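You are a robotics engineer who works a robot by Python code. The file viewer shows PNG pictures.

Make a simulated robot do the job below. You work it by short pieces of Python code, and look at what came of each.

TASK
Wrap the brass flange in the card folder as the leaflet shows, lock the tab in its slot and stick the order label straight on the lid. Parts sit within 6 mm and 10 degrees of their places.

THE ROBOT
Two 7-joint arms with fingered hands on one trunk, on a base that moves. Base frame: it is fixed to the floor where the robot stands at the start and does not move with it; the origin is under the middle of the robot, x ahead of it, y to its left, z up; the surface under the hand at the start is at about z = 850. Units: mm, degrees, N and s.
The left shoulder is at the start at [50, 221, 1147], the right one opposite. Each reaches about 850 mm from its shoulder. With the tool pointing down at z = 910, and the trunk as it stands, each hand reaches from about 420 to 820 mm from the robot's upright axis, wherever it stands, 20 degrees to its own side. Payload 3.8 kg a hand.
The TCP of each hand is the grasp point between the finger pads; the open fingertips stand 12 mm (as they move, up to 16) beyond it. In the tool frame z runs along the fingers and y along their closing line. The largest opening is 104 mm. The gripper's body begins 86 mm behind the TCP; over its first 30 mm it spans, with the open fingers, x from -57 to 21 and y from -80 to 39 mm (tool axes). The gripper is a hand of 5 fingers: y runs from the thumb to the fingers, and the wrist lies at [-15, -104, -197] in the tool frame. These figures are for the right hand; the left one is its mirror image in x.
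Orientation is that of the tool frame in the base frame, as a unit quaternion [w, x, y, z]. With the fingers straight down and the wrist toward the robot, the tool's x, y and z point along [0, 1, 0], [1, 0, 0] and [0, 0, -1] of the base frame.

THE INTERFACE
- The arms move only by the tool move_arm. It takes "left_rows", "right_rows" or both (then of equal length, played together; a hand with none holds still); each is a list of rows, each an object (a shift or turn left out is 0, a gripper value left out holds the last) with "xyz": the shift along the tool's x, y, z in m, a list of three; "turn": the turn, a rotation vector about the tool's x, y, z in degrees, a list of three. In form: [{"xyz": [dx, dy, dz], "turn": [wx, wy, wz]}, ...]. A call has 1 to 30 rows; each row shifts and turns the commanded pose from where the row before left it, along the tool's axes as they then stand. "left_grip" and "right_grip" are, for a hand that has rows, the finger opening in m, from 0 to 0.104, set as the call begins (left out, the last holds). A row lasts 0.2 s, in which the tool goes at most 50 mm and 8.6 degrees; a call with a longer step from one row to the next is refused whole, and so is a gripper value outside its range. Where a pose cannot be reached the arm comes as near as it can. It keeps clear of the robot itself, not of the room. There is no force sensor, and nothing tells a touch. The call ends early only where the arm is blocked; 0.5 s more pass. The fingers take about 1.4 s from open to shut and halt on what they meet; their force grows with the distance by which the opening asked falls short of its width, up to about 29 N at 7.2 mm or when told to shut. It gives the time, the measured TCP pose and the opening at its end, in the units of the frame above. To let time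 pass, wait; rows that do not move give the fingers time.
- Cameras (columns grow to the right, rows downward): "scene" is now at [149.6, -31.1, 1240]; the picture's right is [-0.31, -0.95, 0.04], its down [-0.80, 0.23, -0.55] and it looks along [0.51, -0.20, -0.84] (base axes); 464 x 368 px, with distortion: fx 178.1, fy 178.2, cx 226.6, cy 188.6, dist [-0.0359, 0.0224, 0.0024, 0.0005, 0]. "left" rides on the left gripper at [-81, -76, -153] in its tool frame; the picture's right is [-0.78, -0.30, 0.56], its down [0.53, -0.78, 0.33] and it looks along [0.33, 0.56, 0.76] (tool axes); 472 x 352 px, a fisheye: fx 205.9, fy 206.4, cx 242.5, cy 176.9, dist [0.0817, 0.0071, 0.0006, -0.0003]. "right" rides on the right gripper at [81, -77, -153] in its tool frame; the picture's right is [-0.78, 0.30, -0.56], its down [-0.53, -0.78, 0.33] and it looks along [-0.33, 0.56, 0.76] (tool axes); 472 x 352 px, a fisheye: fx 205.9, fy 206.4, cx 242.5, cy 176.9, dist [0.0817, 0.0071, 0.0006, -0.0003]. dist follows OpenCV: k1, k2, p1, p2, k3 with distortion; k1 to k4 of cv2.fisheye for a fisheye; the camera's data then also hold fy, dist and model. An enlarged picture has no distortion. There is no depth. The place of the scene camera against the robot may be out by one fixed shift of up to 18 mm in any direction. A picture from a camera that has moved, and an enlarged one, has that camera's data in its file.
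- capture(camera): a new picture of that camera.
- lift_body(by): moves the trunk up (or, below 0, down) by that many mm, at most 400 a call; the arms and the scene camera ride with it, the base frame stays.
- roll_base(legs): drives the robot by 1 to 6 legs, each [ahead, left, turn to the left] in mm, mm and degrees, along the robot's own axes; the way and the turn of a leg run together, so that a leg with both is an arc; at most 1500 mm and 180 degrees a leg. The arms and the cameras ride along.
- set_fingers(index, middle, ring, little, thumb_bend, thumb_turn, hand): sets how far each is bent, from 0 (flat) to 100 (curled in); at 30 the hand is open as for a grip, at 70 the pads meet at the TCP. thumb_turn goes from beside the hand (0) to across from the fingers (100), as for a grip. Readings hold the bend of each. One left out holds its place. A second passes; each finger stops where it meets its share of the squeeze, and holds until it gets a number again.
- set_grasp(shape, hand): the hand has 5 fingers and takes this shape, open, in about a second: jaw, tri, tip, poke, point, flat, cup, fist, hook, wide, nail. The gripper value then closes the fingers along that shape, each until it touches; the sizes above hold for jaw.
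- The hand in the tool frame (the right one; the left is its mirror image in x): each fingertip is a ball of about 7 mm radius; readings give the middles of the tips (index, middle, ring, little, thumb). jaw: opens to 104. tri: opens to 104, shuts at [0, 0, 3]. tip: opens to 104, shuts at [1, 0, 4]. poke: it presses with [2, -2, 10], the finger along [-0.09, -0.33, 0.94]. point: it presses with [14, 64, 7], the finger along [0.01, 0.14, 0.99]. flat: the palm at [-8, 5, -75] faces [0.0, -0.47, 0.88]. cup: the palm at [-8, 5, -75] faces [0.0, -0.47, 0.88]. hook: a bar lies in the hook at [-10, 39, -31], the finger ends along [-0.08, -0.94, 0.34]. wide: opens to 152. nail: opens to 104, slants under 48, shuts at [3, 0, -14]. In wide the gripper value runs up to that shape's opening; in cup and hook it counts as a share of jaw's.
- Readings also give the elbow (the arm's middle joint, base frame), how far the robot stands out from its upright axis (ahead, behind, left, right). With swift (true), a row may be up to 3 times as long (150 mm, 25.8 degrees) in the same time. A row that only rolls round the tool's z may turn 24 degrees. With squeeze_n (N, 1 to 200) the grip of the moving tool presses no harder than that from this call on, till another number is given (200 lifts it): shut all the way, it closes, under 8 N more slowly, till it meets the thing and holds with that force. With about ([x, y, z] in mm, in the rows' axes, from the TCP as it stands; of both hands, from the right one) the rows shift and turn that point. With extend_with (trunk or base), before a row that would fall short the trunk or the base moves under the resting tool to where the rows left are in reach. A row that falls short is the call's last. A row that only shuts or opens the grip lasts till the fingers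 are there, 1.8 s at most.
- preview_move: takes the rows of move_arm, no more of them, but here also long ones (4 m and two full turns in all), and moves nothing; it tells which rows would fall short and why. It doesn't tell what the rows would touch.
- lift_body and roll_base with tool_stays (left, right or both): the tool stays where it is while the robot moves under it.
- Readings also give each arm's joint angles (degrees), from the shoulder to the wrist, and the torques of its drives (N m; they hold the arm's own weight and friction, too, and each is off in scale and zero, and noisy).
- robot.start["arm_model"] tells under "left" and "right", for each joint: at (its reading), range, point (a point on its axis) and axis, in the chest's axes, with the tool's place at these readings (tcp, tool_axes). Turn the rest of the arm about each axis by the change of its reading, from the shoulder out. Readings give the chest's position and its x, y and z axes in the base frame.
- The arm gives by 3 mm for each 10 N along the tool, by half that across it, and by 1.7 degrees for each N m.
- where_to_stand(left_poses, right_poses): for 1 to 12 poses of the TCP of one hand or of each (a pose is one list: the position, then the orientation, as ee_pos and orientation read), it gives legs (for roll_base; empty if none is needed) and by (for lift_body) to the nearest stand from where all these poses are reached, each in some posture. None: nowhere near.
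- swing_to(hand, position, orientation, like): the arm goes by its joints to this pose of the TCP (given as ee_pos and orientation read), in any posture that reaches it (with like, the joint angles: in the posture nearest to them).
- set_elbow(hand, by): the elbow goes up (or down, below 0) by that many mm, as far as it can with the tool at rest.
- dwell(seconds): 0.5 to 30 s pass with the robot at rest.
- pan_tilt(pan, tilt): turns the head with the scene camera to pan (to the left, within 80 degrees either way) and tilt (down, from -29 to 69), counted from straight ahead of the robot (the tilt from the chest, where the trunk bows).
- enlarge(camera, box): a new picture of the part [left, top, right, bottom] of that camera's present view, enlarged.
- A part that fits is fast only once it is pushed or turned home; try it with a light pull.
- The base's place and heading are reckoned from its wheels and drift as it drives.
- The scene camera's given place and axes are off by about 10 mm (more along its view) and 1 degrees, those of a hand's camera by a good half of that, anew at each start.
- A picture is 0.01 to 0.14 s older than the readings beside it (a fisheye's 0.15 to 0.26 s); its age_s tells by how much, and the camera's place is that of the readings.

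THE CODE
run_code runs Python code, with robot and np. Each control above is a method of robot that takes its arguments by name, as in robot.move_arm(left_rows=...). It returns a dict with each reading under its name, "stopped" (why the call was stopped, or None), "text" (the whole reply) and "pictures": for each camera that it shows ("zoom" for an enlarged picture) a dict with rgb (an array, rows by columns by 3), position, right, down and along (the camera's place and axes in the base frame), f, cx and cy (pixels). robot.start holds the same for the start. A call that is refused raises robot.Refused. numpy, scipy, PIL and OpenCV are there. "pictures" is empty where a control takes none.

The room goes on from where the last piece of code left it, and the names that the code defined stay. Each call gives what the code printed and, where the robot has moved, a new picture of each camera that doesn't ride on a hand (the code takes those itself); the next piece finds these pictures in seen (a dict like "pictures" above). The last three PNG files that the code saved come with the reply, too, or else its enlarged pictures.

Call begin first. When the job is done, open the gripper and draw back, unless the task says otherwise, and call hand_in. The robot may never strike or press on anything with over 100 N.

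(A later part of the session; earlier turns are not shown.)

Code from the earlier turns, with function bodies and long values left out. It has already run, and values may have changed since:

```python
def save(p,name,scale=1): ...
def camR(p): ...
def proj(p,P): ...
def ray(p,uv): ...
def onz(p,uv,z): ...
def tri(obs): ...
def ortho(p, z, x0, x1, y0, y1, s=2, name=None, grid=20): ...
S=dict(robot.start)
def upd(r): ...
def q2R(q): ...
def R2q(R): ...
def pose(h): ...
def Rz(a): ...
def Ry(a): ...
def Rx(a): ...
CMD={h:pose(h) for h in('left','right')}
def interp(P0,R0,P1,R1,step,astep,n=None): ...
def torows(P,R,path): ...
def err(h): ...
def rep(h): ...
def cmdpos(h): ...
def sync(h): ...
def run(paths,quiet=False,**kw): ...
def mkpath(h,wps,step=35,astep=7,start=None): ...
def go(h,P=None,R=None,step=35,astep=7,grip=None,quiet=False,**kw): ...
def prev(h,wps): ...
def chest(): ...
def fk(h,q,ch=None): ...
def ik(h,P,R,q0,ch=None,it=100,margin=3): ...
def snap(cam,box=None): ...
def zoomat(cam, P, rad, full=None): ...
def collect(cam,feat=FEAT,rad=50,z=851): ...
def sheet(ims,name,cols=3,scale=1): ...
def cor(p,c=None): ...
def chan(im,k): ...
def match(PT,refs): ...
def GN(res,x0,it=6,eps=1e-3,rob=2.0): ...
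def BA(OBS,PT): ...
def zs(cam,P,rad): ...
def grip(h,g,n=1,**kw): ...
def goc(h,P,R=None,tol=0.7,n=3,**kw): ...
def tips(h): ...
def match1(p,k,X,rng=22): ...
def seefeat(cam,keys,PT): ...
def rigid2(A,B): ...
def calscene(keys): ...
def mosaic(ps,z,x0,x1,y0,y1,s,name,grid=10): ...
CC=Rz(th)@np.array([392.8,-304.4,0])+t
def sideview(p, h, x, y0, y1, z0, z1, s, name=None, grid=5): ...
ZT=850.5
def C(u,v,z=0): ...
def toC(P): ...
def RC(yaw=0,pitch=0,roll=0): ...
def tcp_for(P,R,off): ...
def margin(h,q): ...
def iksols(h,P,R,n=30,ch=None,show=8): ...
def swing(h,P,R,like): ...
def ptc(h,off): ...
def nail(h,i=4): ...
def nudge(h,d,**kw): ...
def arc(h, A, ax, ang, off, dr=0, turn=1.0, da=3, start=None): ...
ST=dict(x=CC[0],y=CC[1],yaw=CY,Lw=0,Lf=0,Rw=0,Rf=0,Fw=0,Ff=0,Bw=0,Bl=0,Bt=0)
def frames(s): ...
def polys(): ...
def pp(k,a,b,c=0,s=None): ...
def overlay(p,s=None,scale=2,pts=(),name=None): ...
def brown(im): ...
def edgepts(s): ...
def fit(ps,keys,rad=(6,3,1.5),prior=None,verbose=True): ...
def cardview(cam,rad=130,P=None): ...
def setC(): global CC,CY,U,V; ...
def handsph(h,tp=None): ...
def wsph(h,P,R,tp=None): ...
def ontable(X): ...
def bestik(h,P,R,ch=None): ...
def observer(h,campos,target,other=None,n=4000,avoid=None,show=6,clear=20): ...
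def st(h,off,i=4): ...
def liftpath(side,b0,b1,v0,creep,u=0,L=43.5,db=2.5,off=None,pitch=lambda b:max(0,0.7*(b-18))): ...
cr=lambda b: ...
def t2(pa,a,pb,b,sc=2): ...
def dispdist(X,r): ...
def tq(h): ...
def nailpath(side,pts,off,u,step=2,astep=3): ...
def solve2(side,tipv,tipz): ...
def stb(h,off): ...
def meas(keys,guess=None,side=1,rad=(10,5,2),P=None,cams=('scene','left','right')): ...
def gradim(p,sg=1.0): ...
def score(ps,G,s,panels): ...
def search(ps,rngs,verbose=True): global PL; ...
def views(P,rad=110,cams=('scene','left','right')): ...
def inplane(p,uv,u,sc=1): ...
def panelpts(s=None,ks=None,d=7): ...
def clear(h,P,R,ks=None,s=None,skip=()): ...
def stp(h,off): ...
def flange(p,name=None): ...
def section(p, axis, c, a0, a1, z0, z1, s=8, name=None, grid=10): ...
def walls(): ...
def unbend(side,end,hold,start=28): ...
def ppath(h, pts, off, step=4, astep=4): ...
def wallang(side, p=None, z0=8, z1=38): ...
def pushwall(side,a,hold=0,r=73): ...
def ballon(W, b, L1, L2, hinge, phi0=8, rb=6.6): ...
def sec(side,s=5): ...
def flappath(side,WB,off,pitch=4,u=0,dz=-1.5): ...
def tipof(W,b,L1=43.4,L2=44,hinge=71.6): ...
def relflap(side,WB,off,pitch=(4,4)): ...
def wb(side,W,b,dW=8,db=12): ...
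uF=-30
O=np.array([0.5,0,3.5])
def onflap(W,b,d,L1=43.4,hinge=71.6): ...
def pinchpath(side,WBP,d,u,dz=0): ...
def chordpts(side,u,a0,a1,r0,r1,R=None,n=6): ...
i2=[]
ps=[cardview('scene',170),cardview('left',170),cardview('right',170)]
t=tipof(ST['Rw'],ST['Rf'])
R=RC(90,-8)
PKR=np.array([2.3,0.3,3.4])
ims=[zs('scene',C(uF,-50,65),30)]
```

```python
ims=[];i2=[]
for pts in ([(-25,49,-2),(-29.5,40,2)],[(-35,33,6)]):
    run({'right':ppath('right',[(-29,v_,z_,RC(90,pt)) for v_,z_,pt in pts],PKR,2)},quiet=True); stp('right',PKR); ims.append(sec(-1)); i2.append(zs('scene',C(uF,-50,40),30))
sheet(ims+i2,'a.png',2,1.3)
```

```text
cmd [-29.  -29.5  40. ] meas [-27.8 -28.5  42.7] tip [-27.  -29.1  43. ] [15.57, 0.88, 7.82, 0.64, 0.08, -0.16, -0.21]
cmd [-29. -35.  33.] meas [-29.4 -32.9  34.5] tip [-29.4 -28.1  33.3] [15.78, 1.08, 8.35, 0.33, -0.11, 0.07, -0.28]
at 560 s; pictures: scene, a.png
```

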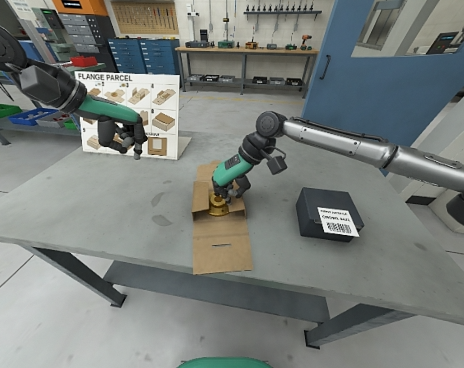

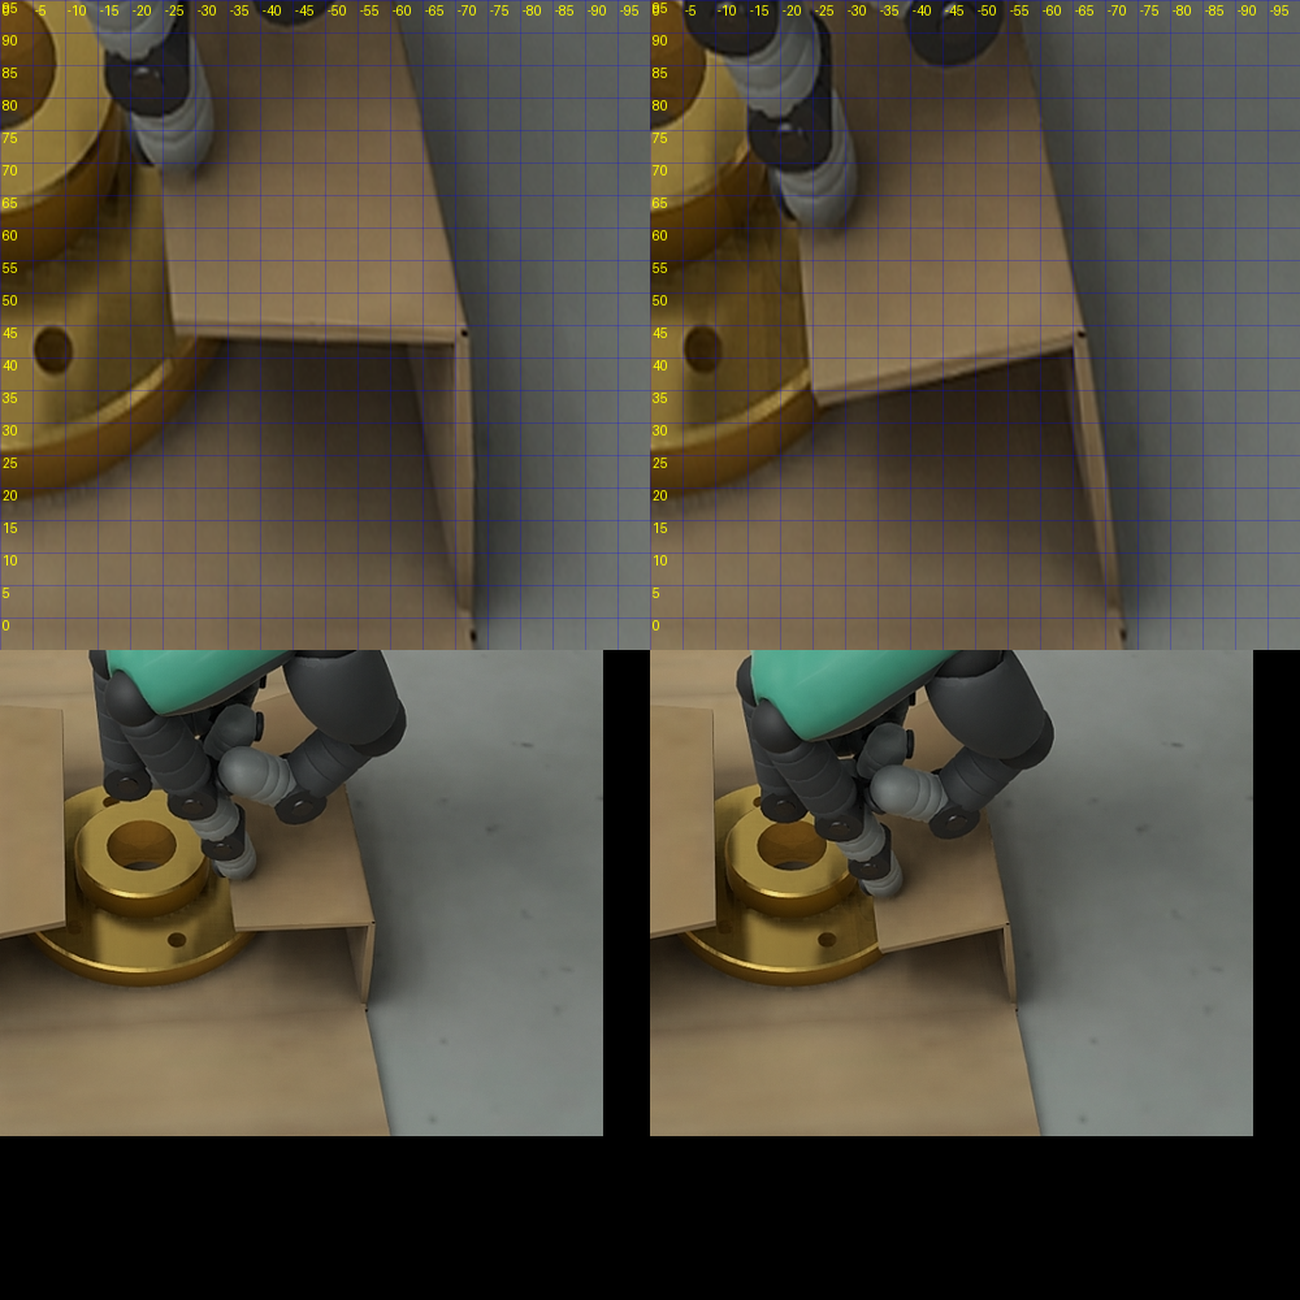

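```python
run({'right':ppath('right',[(-29,-40,27,RC(90,10)),(-29,-45,23,RC(90,14))],PKR,1.5)},quiet=True); stp('right',PKR); a=sec(-1,6)
run({'right':ppath('right',[(-29,-36,32,None),(-29,-31,45,None),(-29,-33,65,None),(-29,-45,120,RC(90,4))],PKR,4)},quiet=True); upd(robot.dwell(seconds=1))
ST['Rw']=92; ST['Rf']=90
ps=[cardview('scene',170),cardview('left',170),cardview('right',170)]; fit(ps,['x','y','yaw'],rad=(4,2,1.5)); setC()
search(views(C(0,-50,40)),dict(Rw=(80,102),Rf=(75,100))); print(wallang(-1),wallang(1))
sheet([a,sec(-1,6)],'a.png',2)
sheet([flange(ps[0]),flange(zs('right',C(0,0,24),60))],'b.png',2); print(CC)
```

```text
cmd [-29. -45.  23.] meas [-28.7 -42.9  25.2] tip [-28.9 -40.8  24.2] [15.22, 0.86, 7.49, -0.29, -0.1, -0.32, -0.28]
{'x': (384.0, 0.1), 'y': (-273.3, 0.0), 'yaw': (5.0, 0.0)} n 378 med 0.45
{'Rw': 93.5, 'Rf': 89.5} score 0.58
(np.float64(93.5), np.float64(-0.25)) (np.float64(91.0), np.float64(0.25))
[ 384.  -273.3    0. ]
at 570 s; pictures: scene, a.png, b.png
```

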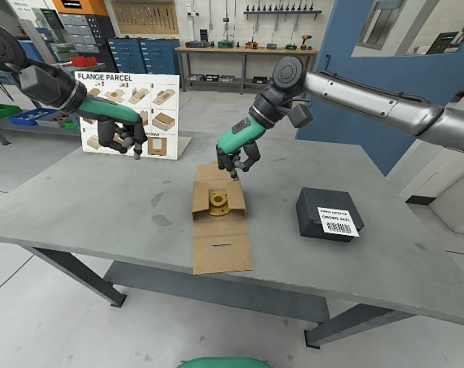

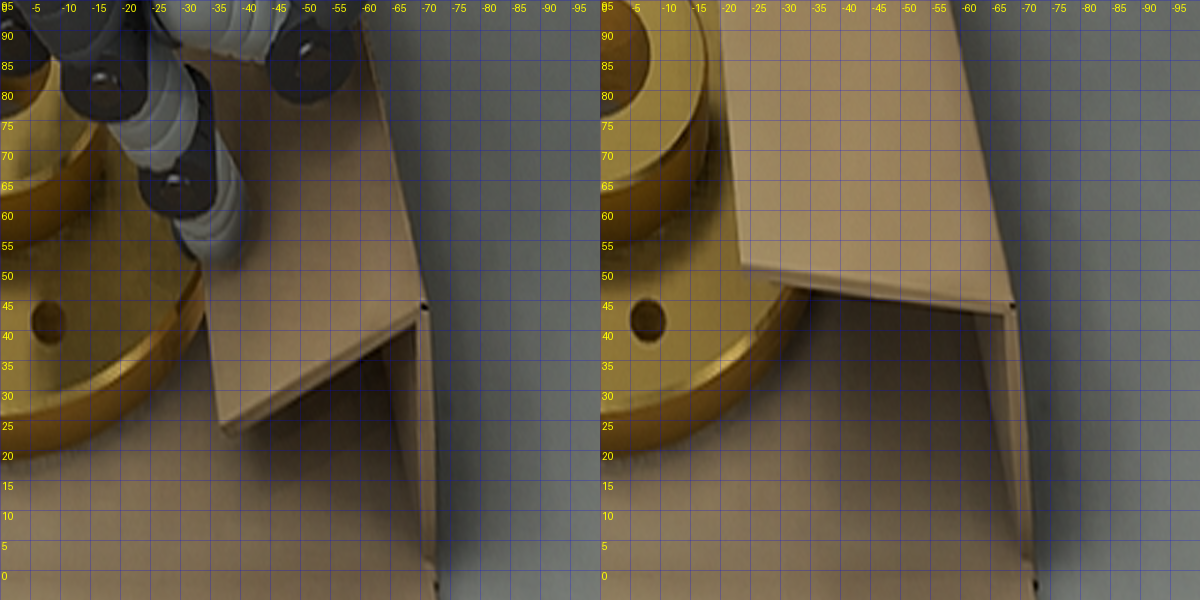

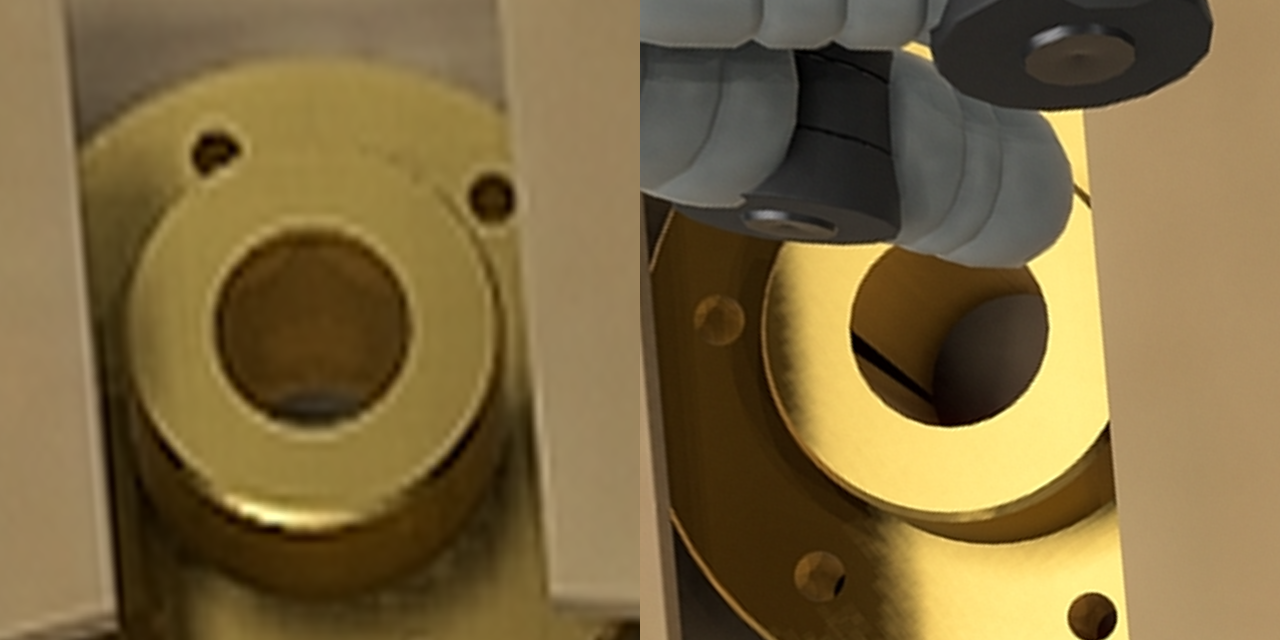

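```python
run({'right':ppath('right',[(0,-170,190,RC(50,0))],PKR,25,8)},quiet=True)
upd(robot.set_grasp(shape='nail',hand='left')); grip('left',46)
upd(robot.set_fingers(index=100,hand='left')); upd(robot.set_fingers(index=100,hand='left')); upd(robot.dwell(seconds=1)); print(S['left_fingertips'],S['left_bend'])
p=zs('scene',C(-170,30,0),110); ortho(p,ZT,150,290,-380,-140,4,'a.png',grid=10)
R=RC(-90,-25); BL=np.array([-1.3,-31,-15.0])
print(C(-199.5,65.7),prev('left',[(tcp_for(C(-192,95,60),R,BL),R),(tcp_for(C(-192,85,-10),R,BL),R),(tcp_for(C(-192,55,-10),R,BL),R)]))
```

```text
[[-6.3, -4.6, -58.2], [8.6, -3.7, -46.9], [24.7, -7.8, -54.5], [37.5, -7.9, -62.0], [-1.2, -30.4, -13.9]] [100.0, 93.0, 95.0, 96.0, 39.0, 100.0]
[ 179.5 -225.2  850.5] every row is in reach
left fingertips at the last pose, as now bent (base frame): [[184.0, -240.0, 890.0], [199.0, -245.0, 881.0], [214.0, -236.0, 886.0], [226.0, -232.0, 893.0], [188.0, -235.0, 839.0]]
at 578 s; pictures: scene, a.png
```

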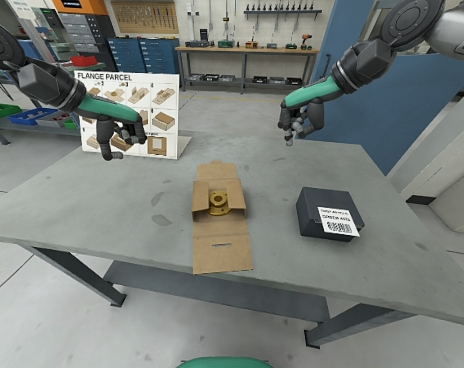

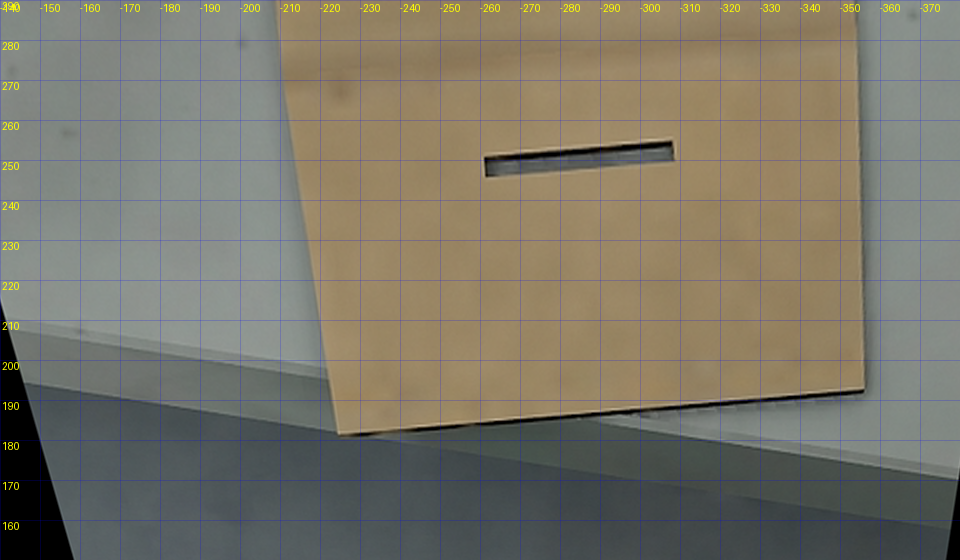

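```python
BL=np.array([-1.2,-30.6,-14.2])
run({'left':ppath('left',[(-196,110,120,R),(-197,88,15,None)],BL,25,8)},quiet=True)
goc('left',tcp_for(C(-197,86,-10.5),R,BL),R,step=5); stb('left',BL); print(tips('left')[4])
run({'left':ppath('left',[(-196,56,-10.5,None)],BL,4)},quiet=True); stb('left',BL); print(tips('left')[4]); ims=[zs('scene',C(-185,60,0),30),zs('left',C(-195,58,0),40)]
run({'left':ppath('left',[(-195.5,56,2,None),(-193,56,12,None),(-184,56,22,None)],BL,2.5)},quiet=True); stb('left',BL); ims+=[zs('scene',C(-185,60,10),30),zs('left',C(-185,58,20),40)]
sheet(ims,'a.png',2,1.3)
```

```text
left at [ 185.3 -238.3  840.9] off [0.9 0.  0.8] cmd [ 185.6 -239.7  840.4] rot [ 0.   0.  -0.2]
cmd [-195.8   84.5  -10.2] meas [-196.    85.9   -9.7] ball [-196.    85.6   -9.8] [13.94, 0.59, 5.5, 3.2, 0.82, 0.15, -0.01]
[ 181.3 -205.1  840.7]
cmd [-196.    56.   -10.5] meas [-196.6   56.5  -10.8] ball [-196.6   56.2  -10.9] [15.04, 0.68, 5.49, 3.41, 0.44, 0.45, -0.05]
[ 183.2 -234.5  839.6]
cmd [-184.   56.   22.] meas [-182.9   57.5   20.9] ball [-182.9   57.2   20.7] [13.92, -0.26, 6.3, 2.98, 0.75, 0.41, -0.04]
at 590 s; pictures: scene, a.png
```

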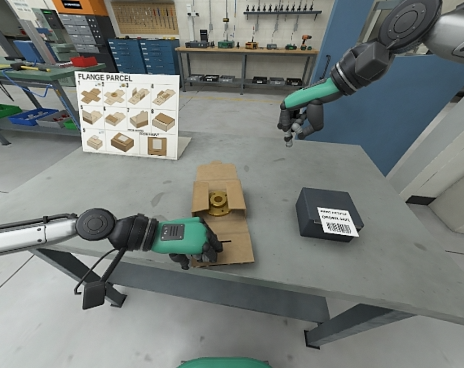

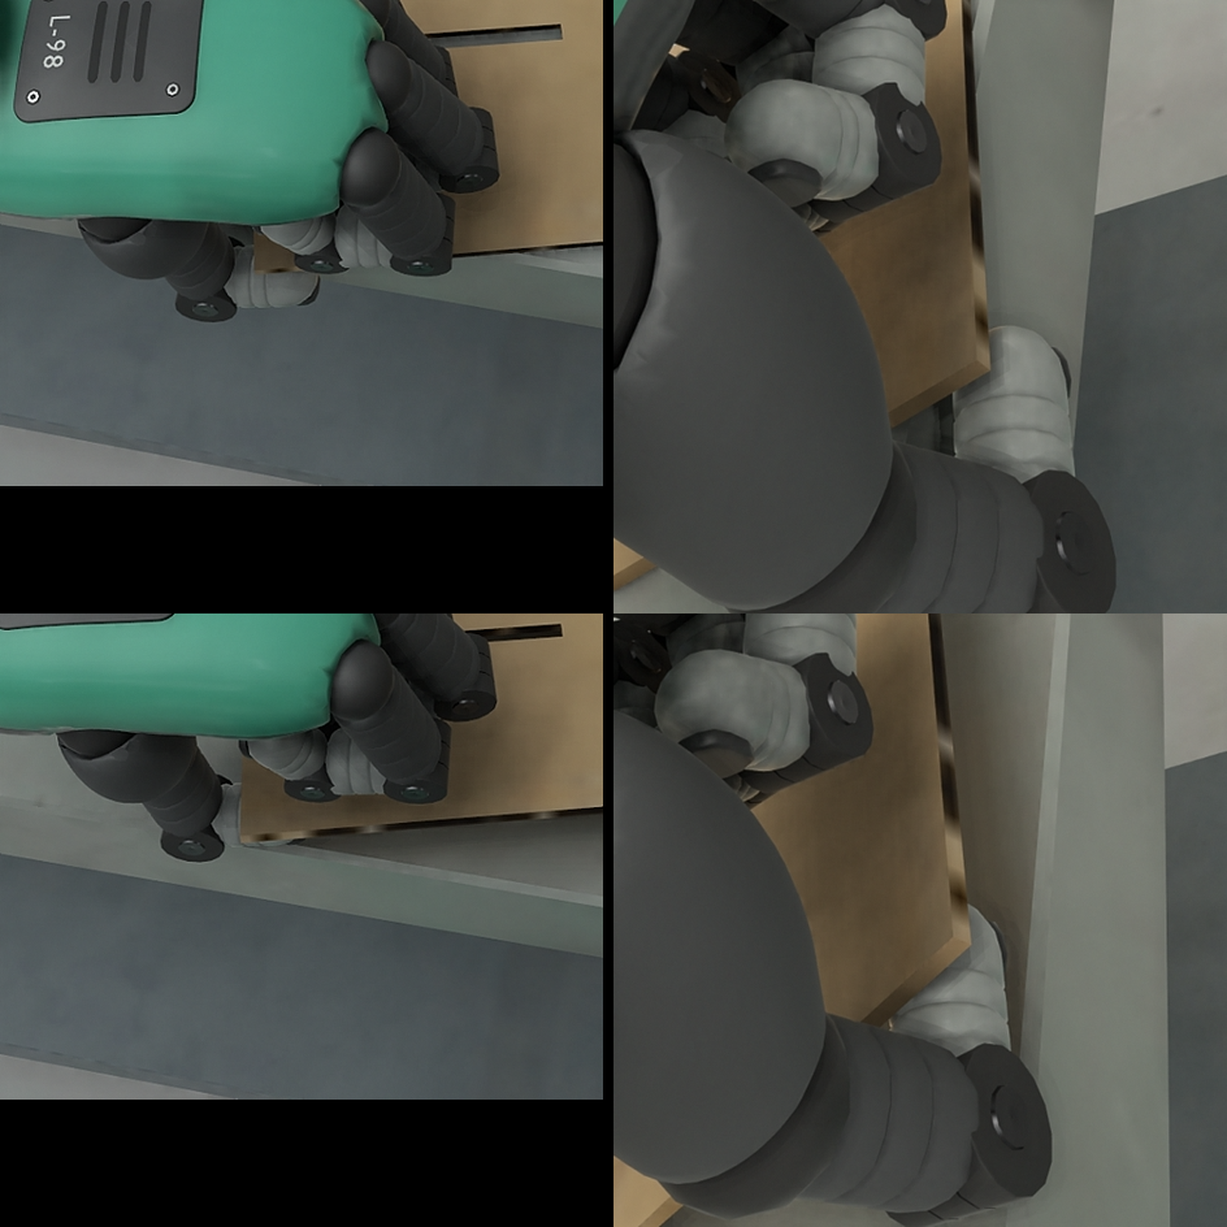

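```python
def uarc(sg,v,a0,a1,r0,r1,R=None,n=None,o=(61,1)):
    n=n or max(2,int(abs(a1-a0)/5)); return [(sg*(o[0]+(r0+(r1-r0)*f)*np.cos(np.radians(a0+(a1-a0)*f))),v,o[1]+(r0+(r1-r0)*f)*np.sin(np.radians(a0+(a1-a0)*f)),R) for f in np.arange(1,n+1)/n]
run({'left':ppath('left',uarc(-1,56,9.7,50,124.6,119),BL,6)},quiet=True); stb('left',BL)
ps=views(C(-90,0,50),130); search(ps,dict(Fw=(35,60),Ff=(0,25))); ims=[overlay(ps[0],scale=1.3),overlay(ps[2],scale=1.1)]
run({'left':ppath('left',uarc(-1,56,50,88,119,117),BL,6)},quiet=True); stb('left',BL)
ps=views(C(-70,0,70),130); search(ps,dict(Fw=(75,92),Ff=(0,25))); ims+=[overlay(ps[0],scale=1.3),overlay(ps[2],scale=1.1)]
sheet(ims,'a.png',2)
```

```text
cmd [-137.5   56.    92.2] meas [-138.    57.5   91.8] ball [-138.8   57.4   92.1] [16.49, -0.53, 6.99, 1.25, 0.72, 0.74, -0.17]
{'Fw': 52.5, 'Ff': 2.0} score 0.59
cmd [-65.1  56.  117.9] meas [-65.5  58.  117.9] ball [-66.3  57.9 118.2] [20.19, 0.14, 7.07, -0.12, 0.66, 0.66, -0.18]
{'Fw': 86.0, 'Ff': 9.0} score 0.52
at 597 s; pictures: scene, a.png
```

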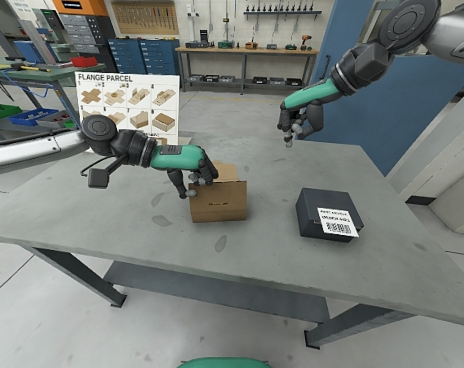

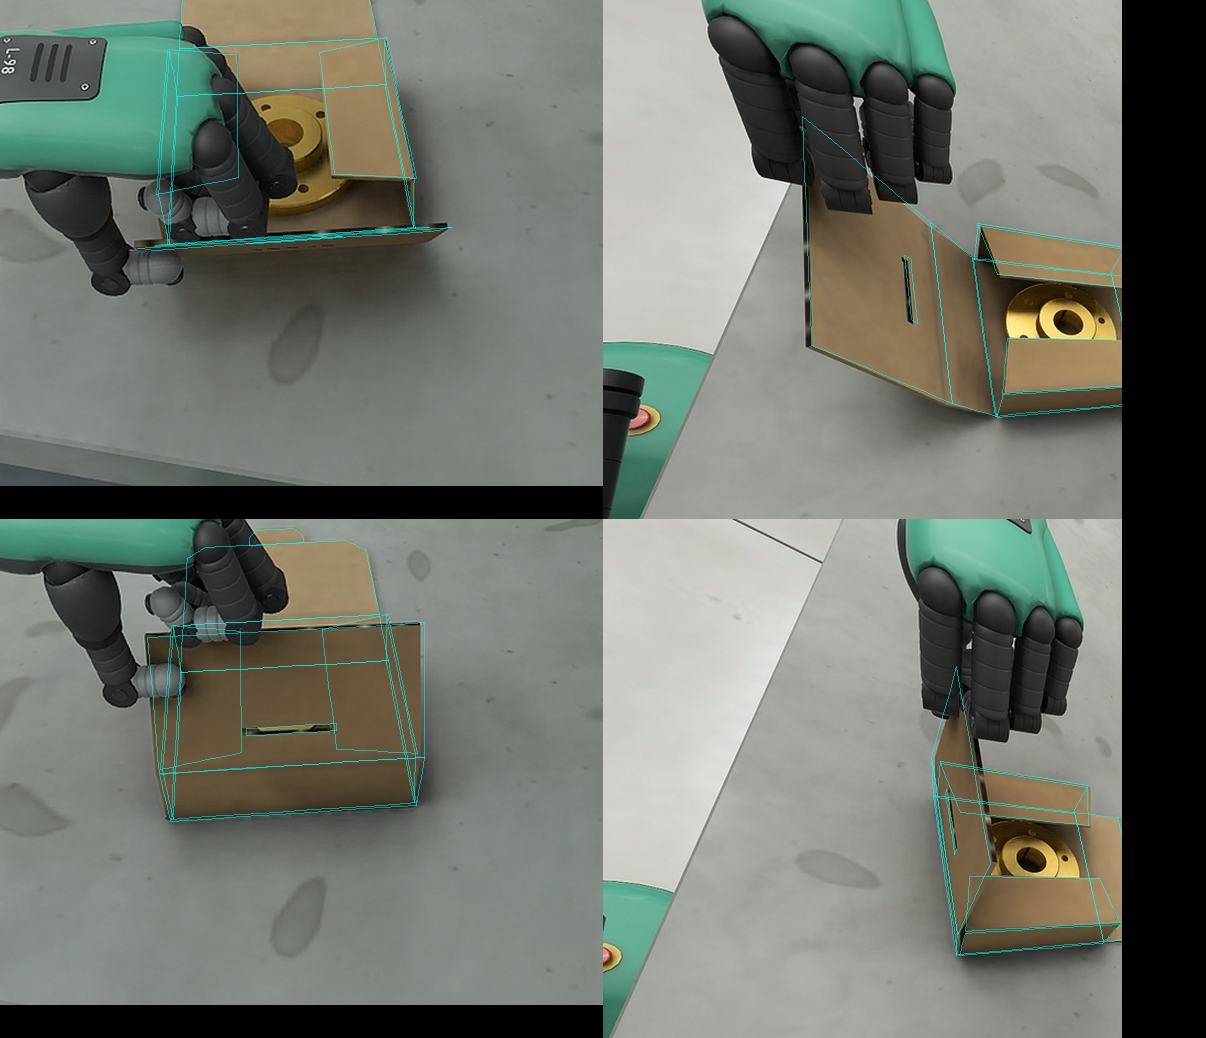

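```python
run({'left':ppath('left',uarc(-1,56,86,130,69.5,69.5,RC(-90,-20),o=(61,48.5)),BL,5)},quiet=True); stb('left',BL)
ps=views(C(-40,0,70),130); ST['Fw']=90; search(ps,dict(Ff=(30,60))); ims=[overlay(ps[0],scale=1.3),overlay(ps[2],scale=1.1)]
run({'left':ppath('left',uarc(-1,56,130,171,69.5,68,RC(-90,-8),o=(61,48.5)),BL,4)},quiet=True); stb('left',BL)
upd(robot.dwell(seconds=5))
ps=views(C(-20,0,50),130); search(ps,dict(Fw=(82,92),Ff=(80,95))); ims+=[overlay(ps[0],scale=1.3),overlay(ps[2],scale=1.1)]
sheet(ims,'a.png',2)
```

```text
cmd [-16.3  56.  101.7] meas [-15.6  58.3 103.7] ball [-17.5  58.2 103.4] [21.1, 0.21, 7.68, 0.25, 0.47, 0.7, -0.22]
{'Ff': 40.5} score 0.3
cmd [ 6.2 56.  59.1] meas [ 4.9 57.1 61.2] ball [ 5.1 57.1 60.7] [22.68, -0.36, 6.49, 0.17, 0.39, 0.49, -0.06]
{'Fw': 93.0, 'Ff': 80.5} score 0.35
at 609 s; pictures: scene, a.png
```

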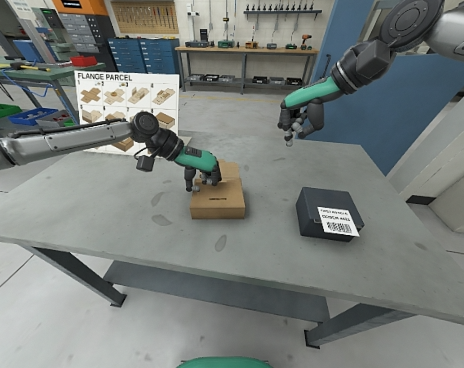

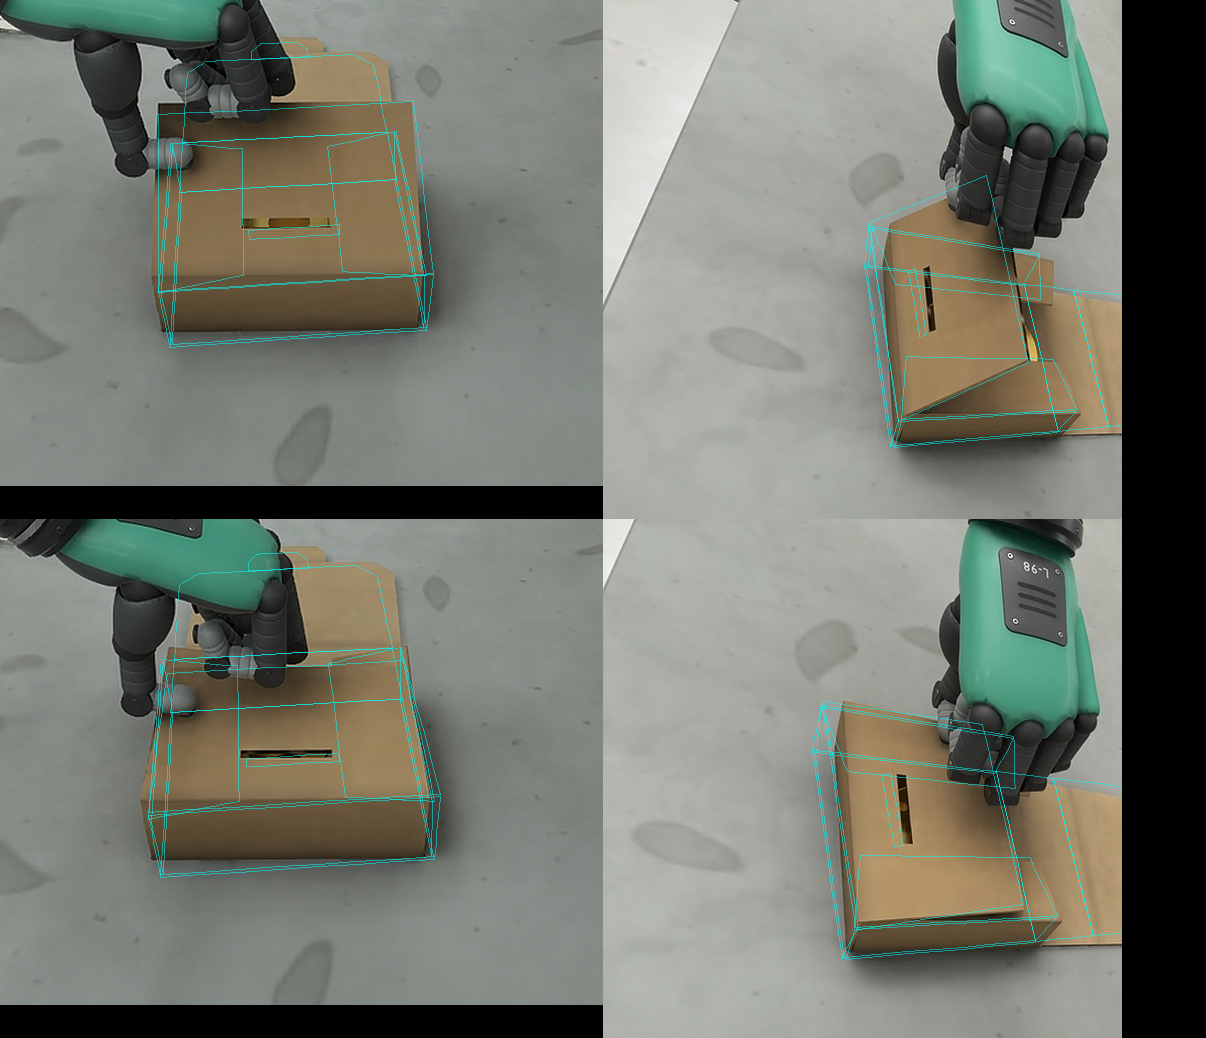

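```python
run({'left':ppath('left',[(2,56,75,None),(-15,56,100,None),(-45,56,120,None),(-70,60,135,None),(-70,170,190,RC(-60,0))],BL,7,6)},quiet=True); upd(robot.dwell(seconds=1))
ST.update(Fw=65,Ff=65,yaw=0.5,x=ST['x']+3)
ps=[cardview('scene',170),cardview('left',170),cardview('right',170)]
search(ps,dict(Fw=(55,80),Ff=(50,80))); fit(ps,['x','y','yaw'],rad=(8,4,1.5)); setC(); search(ps,dict(Fw=(55,80),Ff=(50,80)))
sheet([overlay(p,scale=1.3) for p in ps],'a.png',3)
```

```text
{'Fw': 72.5, 'Ff': 61.5} score 0.78
{'x': (389.4, 0.1), 'y': (-272.4, 0.0), 'yaw': (0.9, 0.0)} n 315 med 0.56
{'Fw': 70.0, 'Ff': 63.0} score 0.79
at 619 s; pictures: scene, a.png
```

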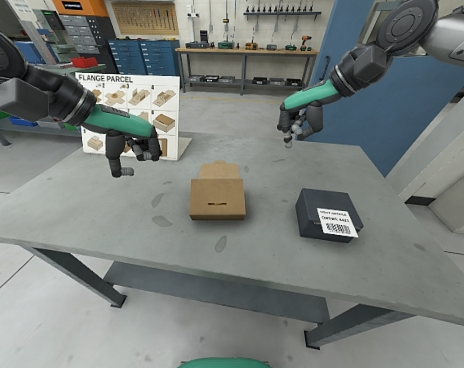

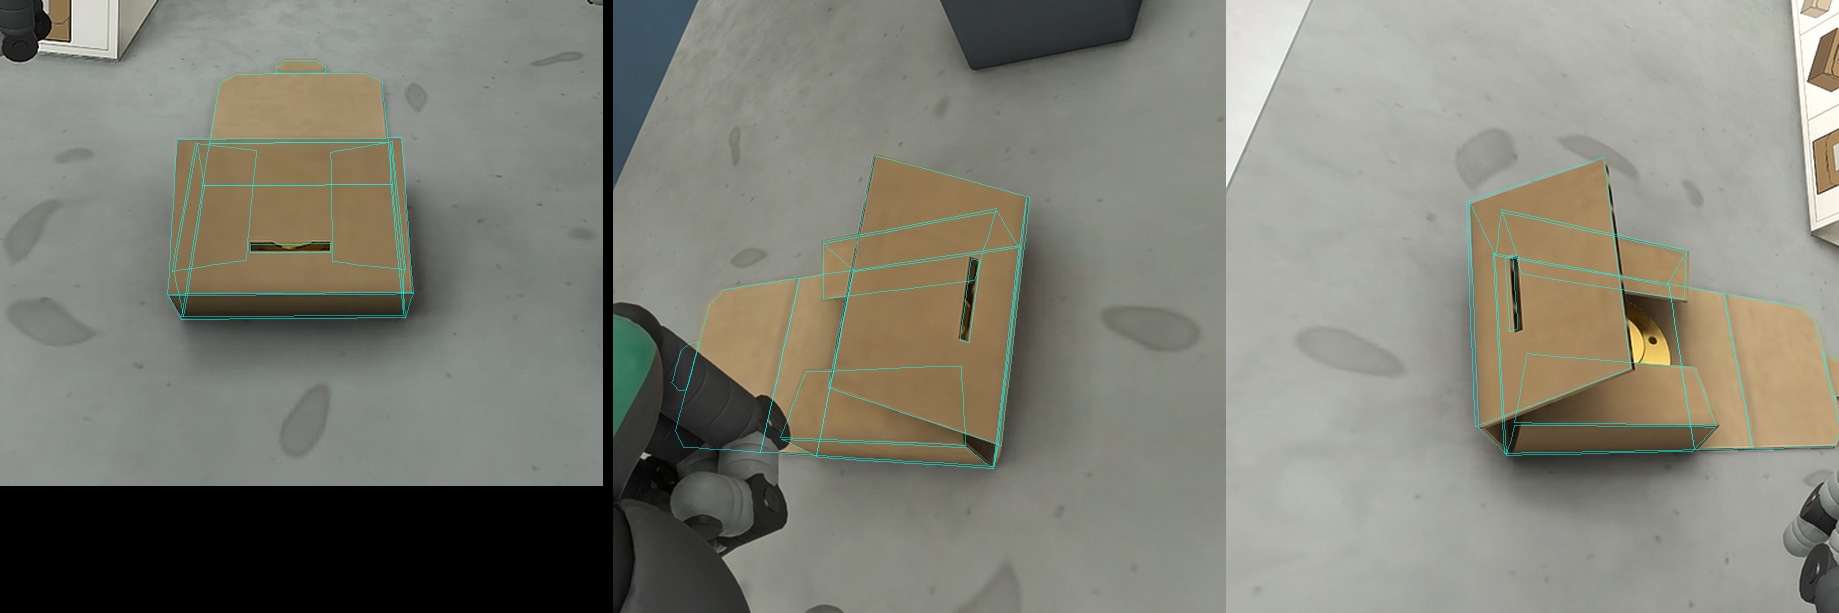

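```python
def tipF(W,b): return tipof(W,b,47.5,90.5,61)
def ballF(W,b,phi=22):
    t=tipF(W,b); a=np.radians(W+b); n=np.array([np.sin(a),-np.cos(a)]); return t+n+6.6*np.array([-np.sin(np.radians(phi)),np.cos(np.radians(phi))])
R=RC(10,0); b0=ballF(ST['Fw'],ST['Ff']); print(b0)
run({'right':ppath('right',[(-b0[0],-30,170,R),(-b0[0],0,b0[1]+8,R)],PKR,20,8)},quiet=True)
goc('right',tcp_for(C(-b0[0],0,b0[1]+3),R,PKR),R,step=3); stp('right',PKR)
dC=toC(CMD['right'][0]+R@PKR)-np.array([-b0[0],0,b0[1]+3])
def sideF(): return section(zs('left',C(-50,70,50),110),'v',69,-130,60,-5,125,3.5,grid=10)
ims=[sideF()]
for WB in ([(70,63),(69,67),(64,80),(56,95)],[(56,95),(44,110)]):
    pts=[(-ballF(W,b)[0]+dC[0],dC[1],ballF(W,b)[1]+dC[2]-1.5,None) for W,b in WB]
    run({'right':ppath('right',pts,PKR,2.5)},quiet=True); stp('right',PKR); ims.append(sideF())
sheet(ims+[zs('scene',C(-30,0,70),110)],'a.png',2)
```

```text
[ 13.8 118.6]
right at [ 375.8 -275.   975.8] off [ 0.  -0.1  0.3] cmd [ 375.4 -275.1  973. ] rot [0.2 0.1 0.1]
cmd [-14.1  -0.2 119.1] meas [-13.8  -0.1 121.9] tip [-13.7  -0.9 122.1] [15.1, 0.71, 8.9, -1.0, -0.88, 0.22, -0.2]
cmd [-6.8 -0.2 87.2] meas [-5.8  0.5 91.3] tip [-7.7  0.4 92.6] [13.79, -0.13, 7.58, 0.31, -0.16, 0.03, -0.25]
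cmd [-12.1  -0.2  76.6] meas [-12.2  -1.1  80.4] tip [-8.2 -1.  80. ] [13.35, -0.32, 7.41, 0.75, -0.04, -0.01, -0.28]
at 628 s; pictures: scene, a.png
```

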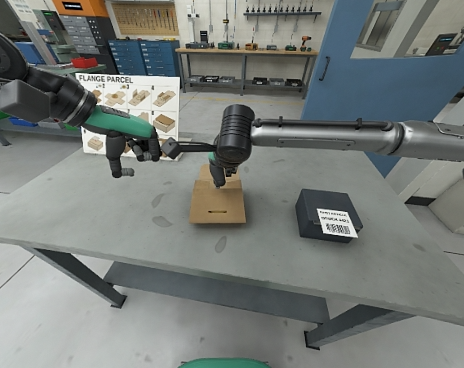

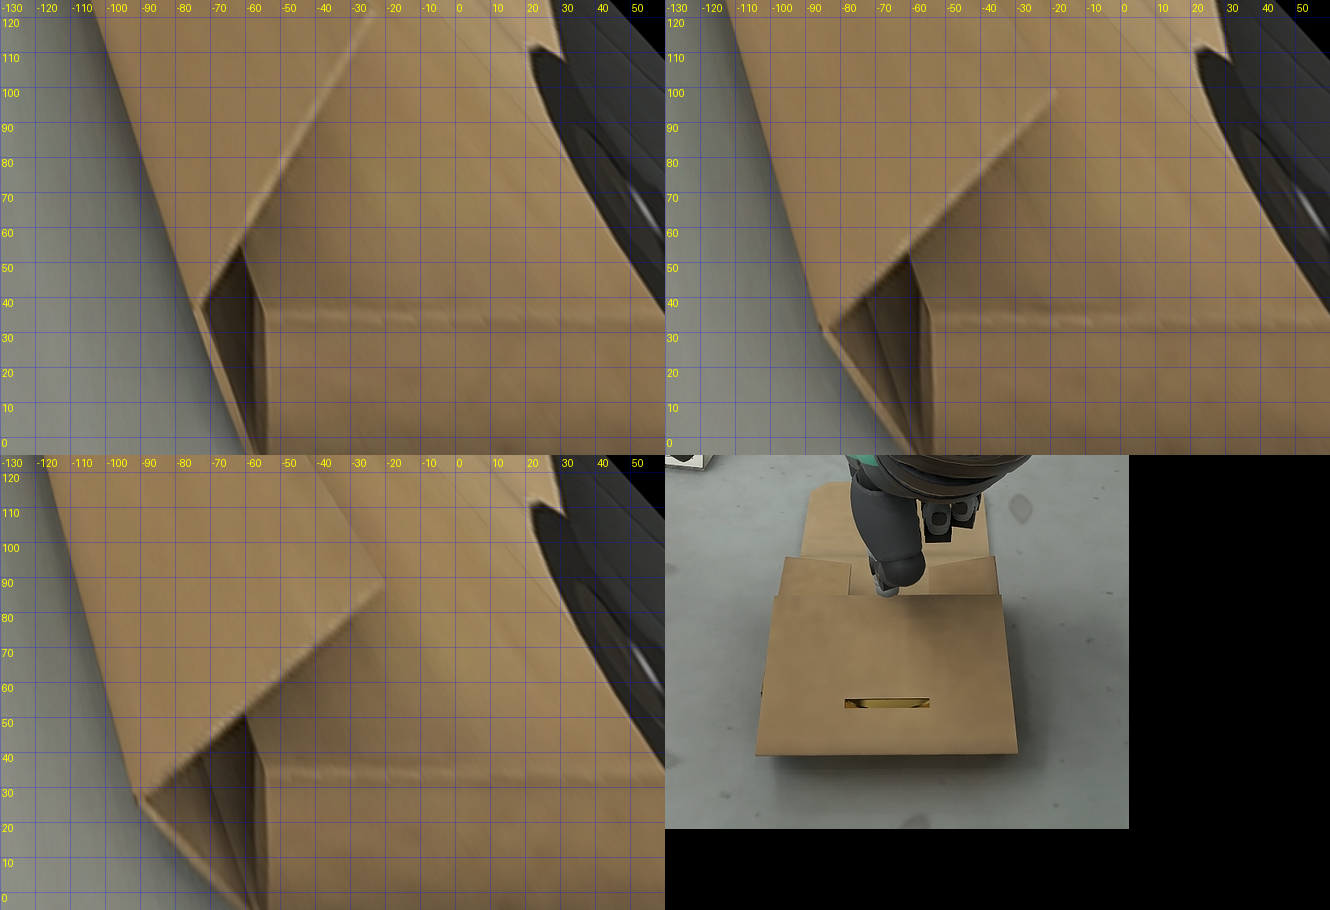

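```python
ps=views(C(-50,0,50),130,('scene','left')); search(ps,dict(Fw=(35,60),Ff=(95,120))); print(tipF(ST['Fw'],ST['Ff'])); ims=[overlay(p,scale=1.3) for p in ps]
c=toC(CMD['right'][0]+R@PKR); t0=tipF(ST['Fw'],ST['Ff'])
pts=[(c[0]-(tipF(W,b)[0]-t0[0]),c[1],c[2]+tipF(W,b)[1]-t0[1],None) for W,b in ((38,116),(30,122),(24,127))]
run({'right':ppath('right',pts,PKR,2)},quiet=True); stp('right',PKR)
ps=views(C(-50,0,50),130,('scene','left')); search(ps,dict(Fw=(15,45),Ff=(110,135))); ims+=[overlay(p,scale=1.3) for p in ps]
sheet(ims,'a.png',2)
```

```text
{'Fw': 46.0, 'Ff': 104.5} score 0.68
[15.2 79.7]
cmd [-22.2  -0.2  61.1] meas [-22.1   0.4  63.5] tip [-23.7   1.2  63.9] [14.47, 0.26, 8.2, 0.19, -0.51, -0.09, -0.17]
{'Fw': 48.0, 'Ff': 107.0} score 0.45
at 631 s; pictures: scene, a.png
```

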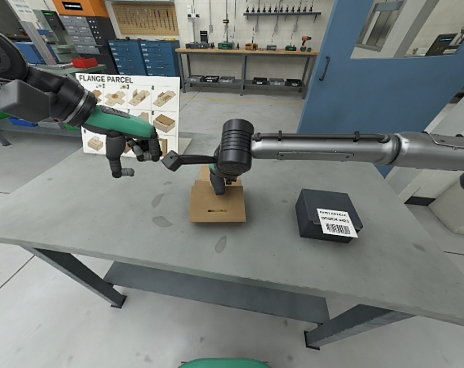

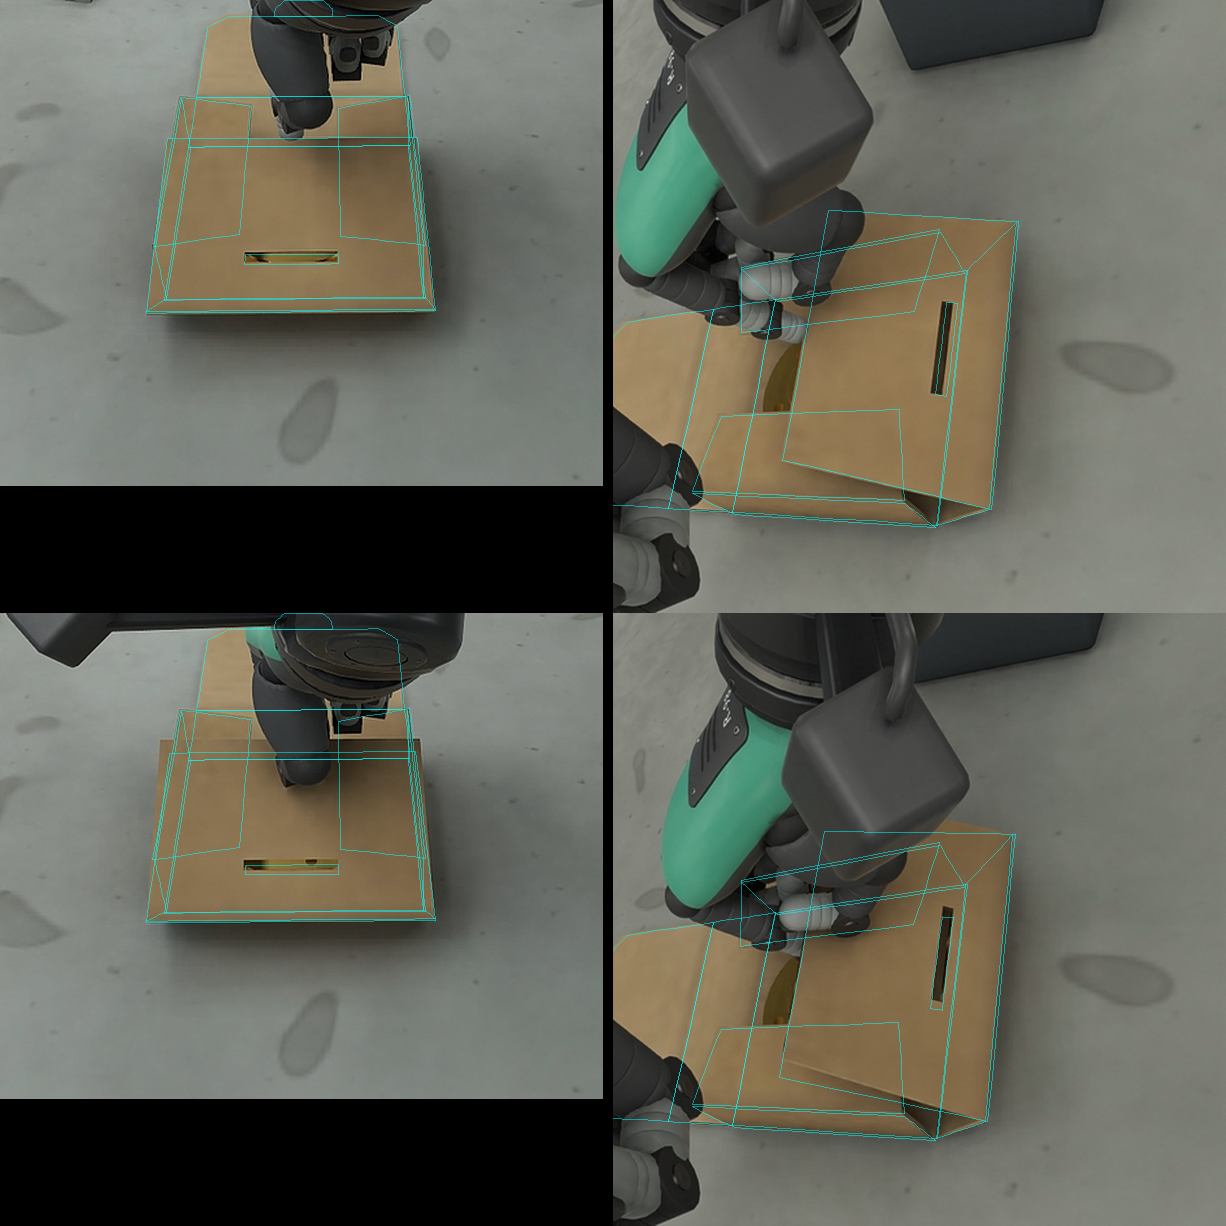

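```python
run({'right':ppath('right',[(-8,0,72,None),(12,0,85,None),(25,0,110,None),(20,0,135,None)],PKR,4)},quiet=True); upd(robot.dwell(seconds=1))
ps=views(C(-50,0,50),130); search(ps,dict(Fw=(40,70),Ff=(70,100))); fit([cardview('scene',170),cardview('left',170)],['x','y','yaw'],rad=(3,1.5)); setC(); search(ps,dict(Fw=(40,70),Ff=(70,100)))
print(tipF(ST['Fw'],ST['Ff'])); sheet([overlay(p,scale=1.3) for p in ps],'a.png',3)
```

```text
{'Fw': 59.0, 'Ff': 77.5} score 0.71
{'x': (390.1, 0.1), 'y': (-272.3, 0.0), 'yaw': (0.9, 0.0)} n 205 med 0.46
{'Fw': 58.5, 'Ff': 77.5} score 0.71
[ 20.7 104.4]
at 638 s; pictures: scene, a.png
```

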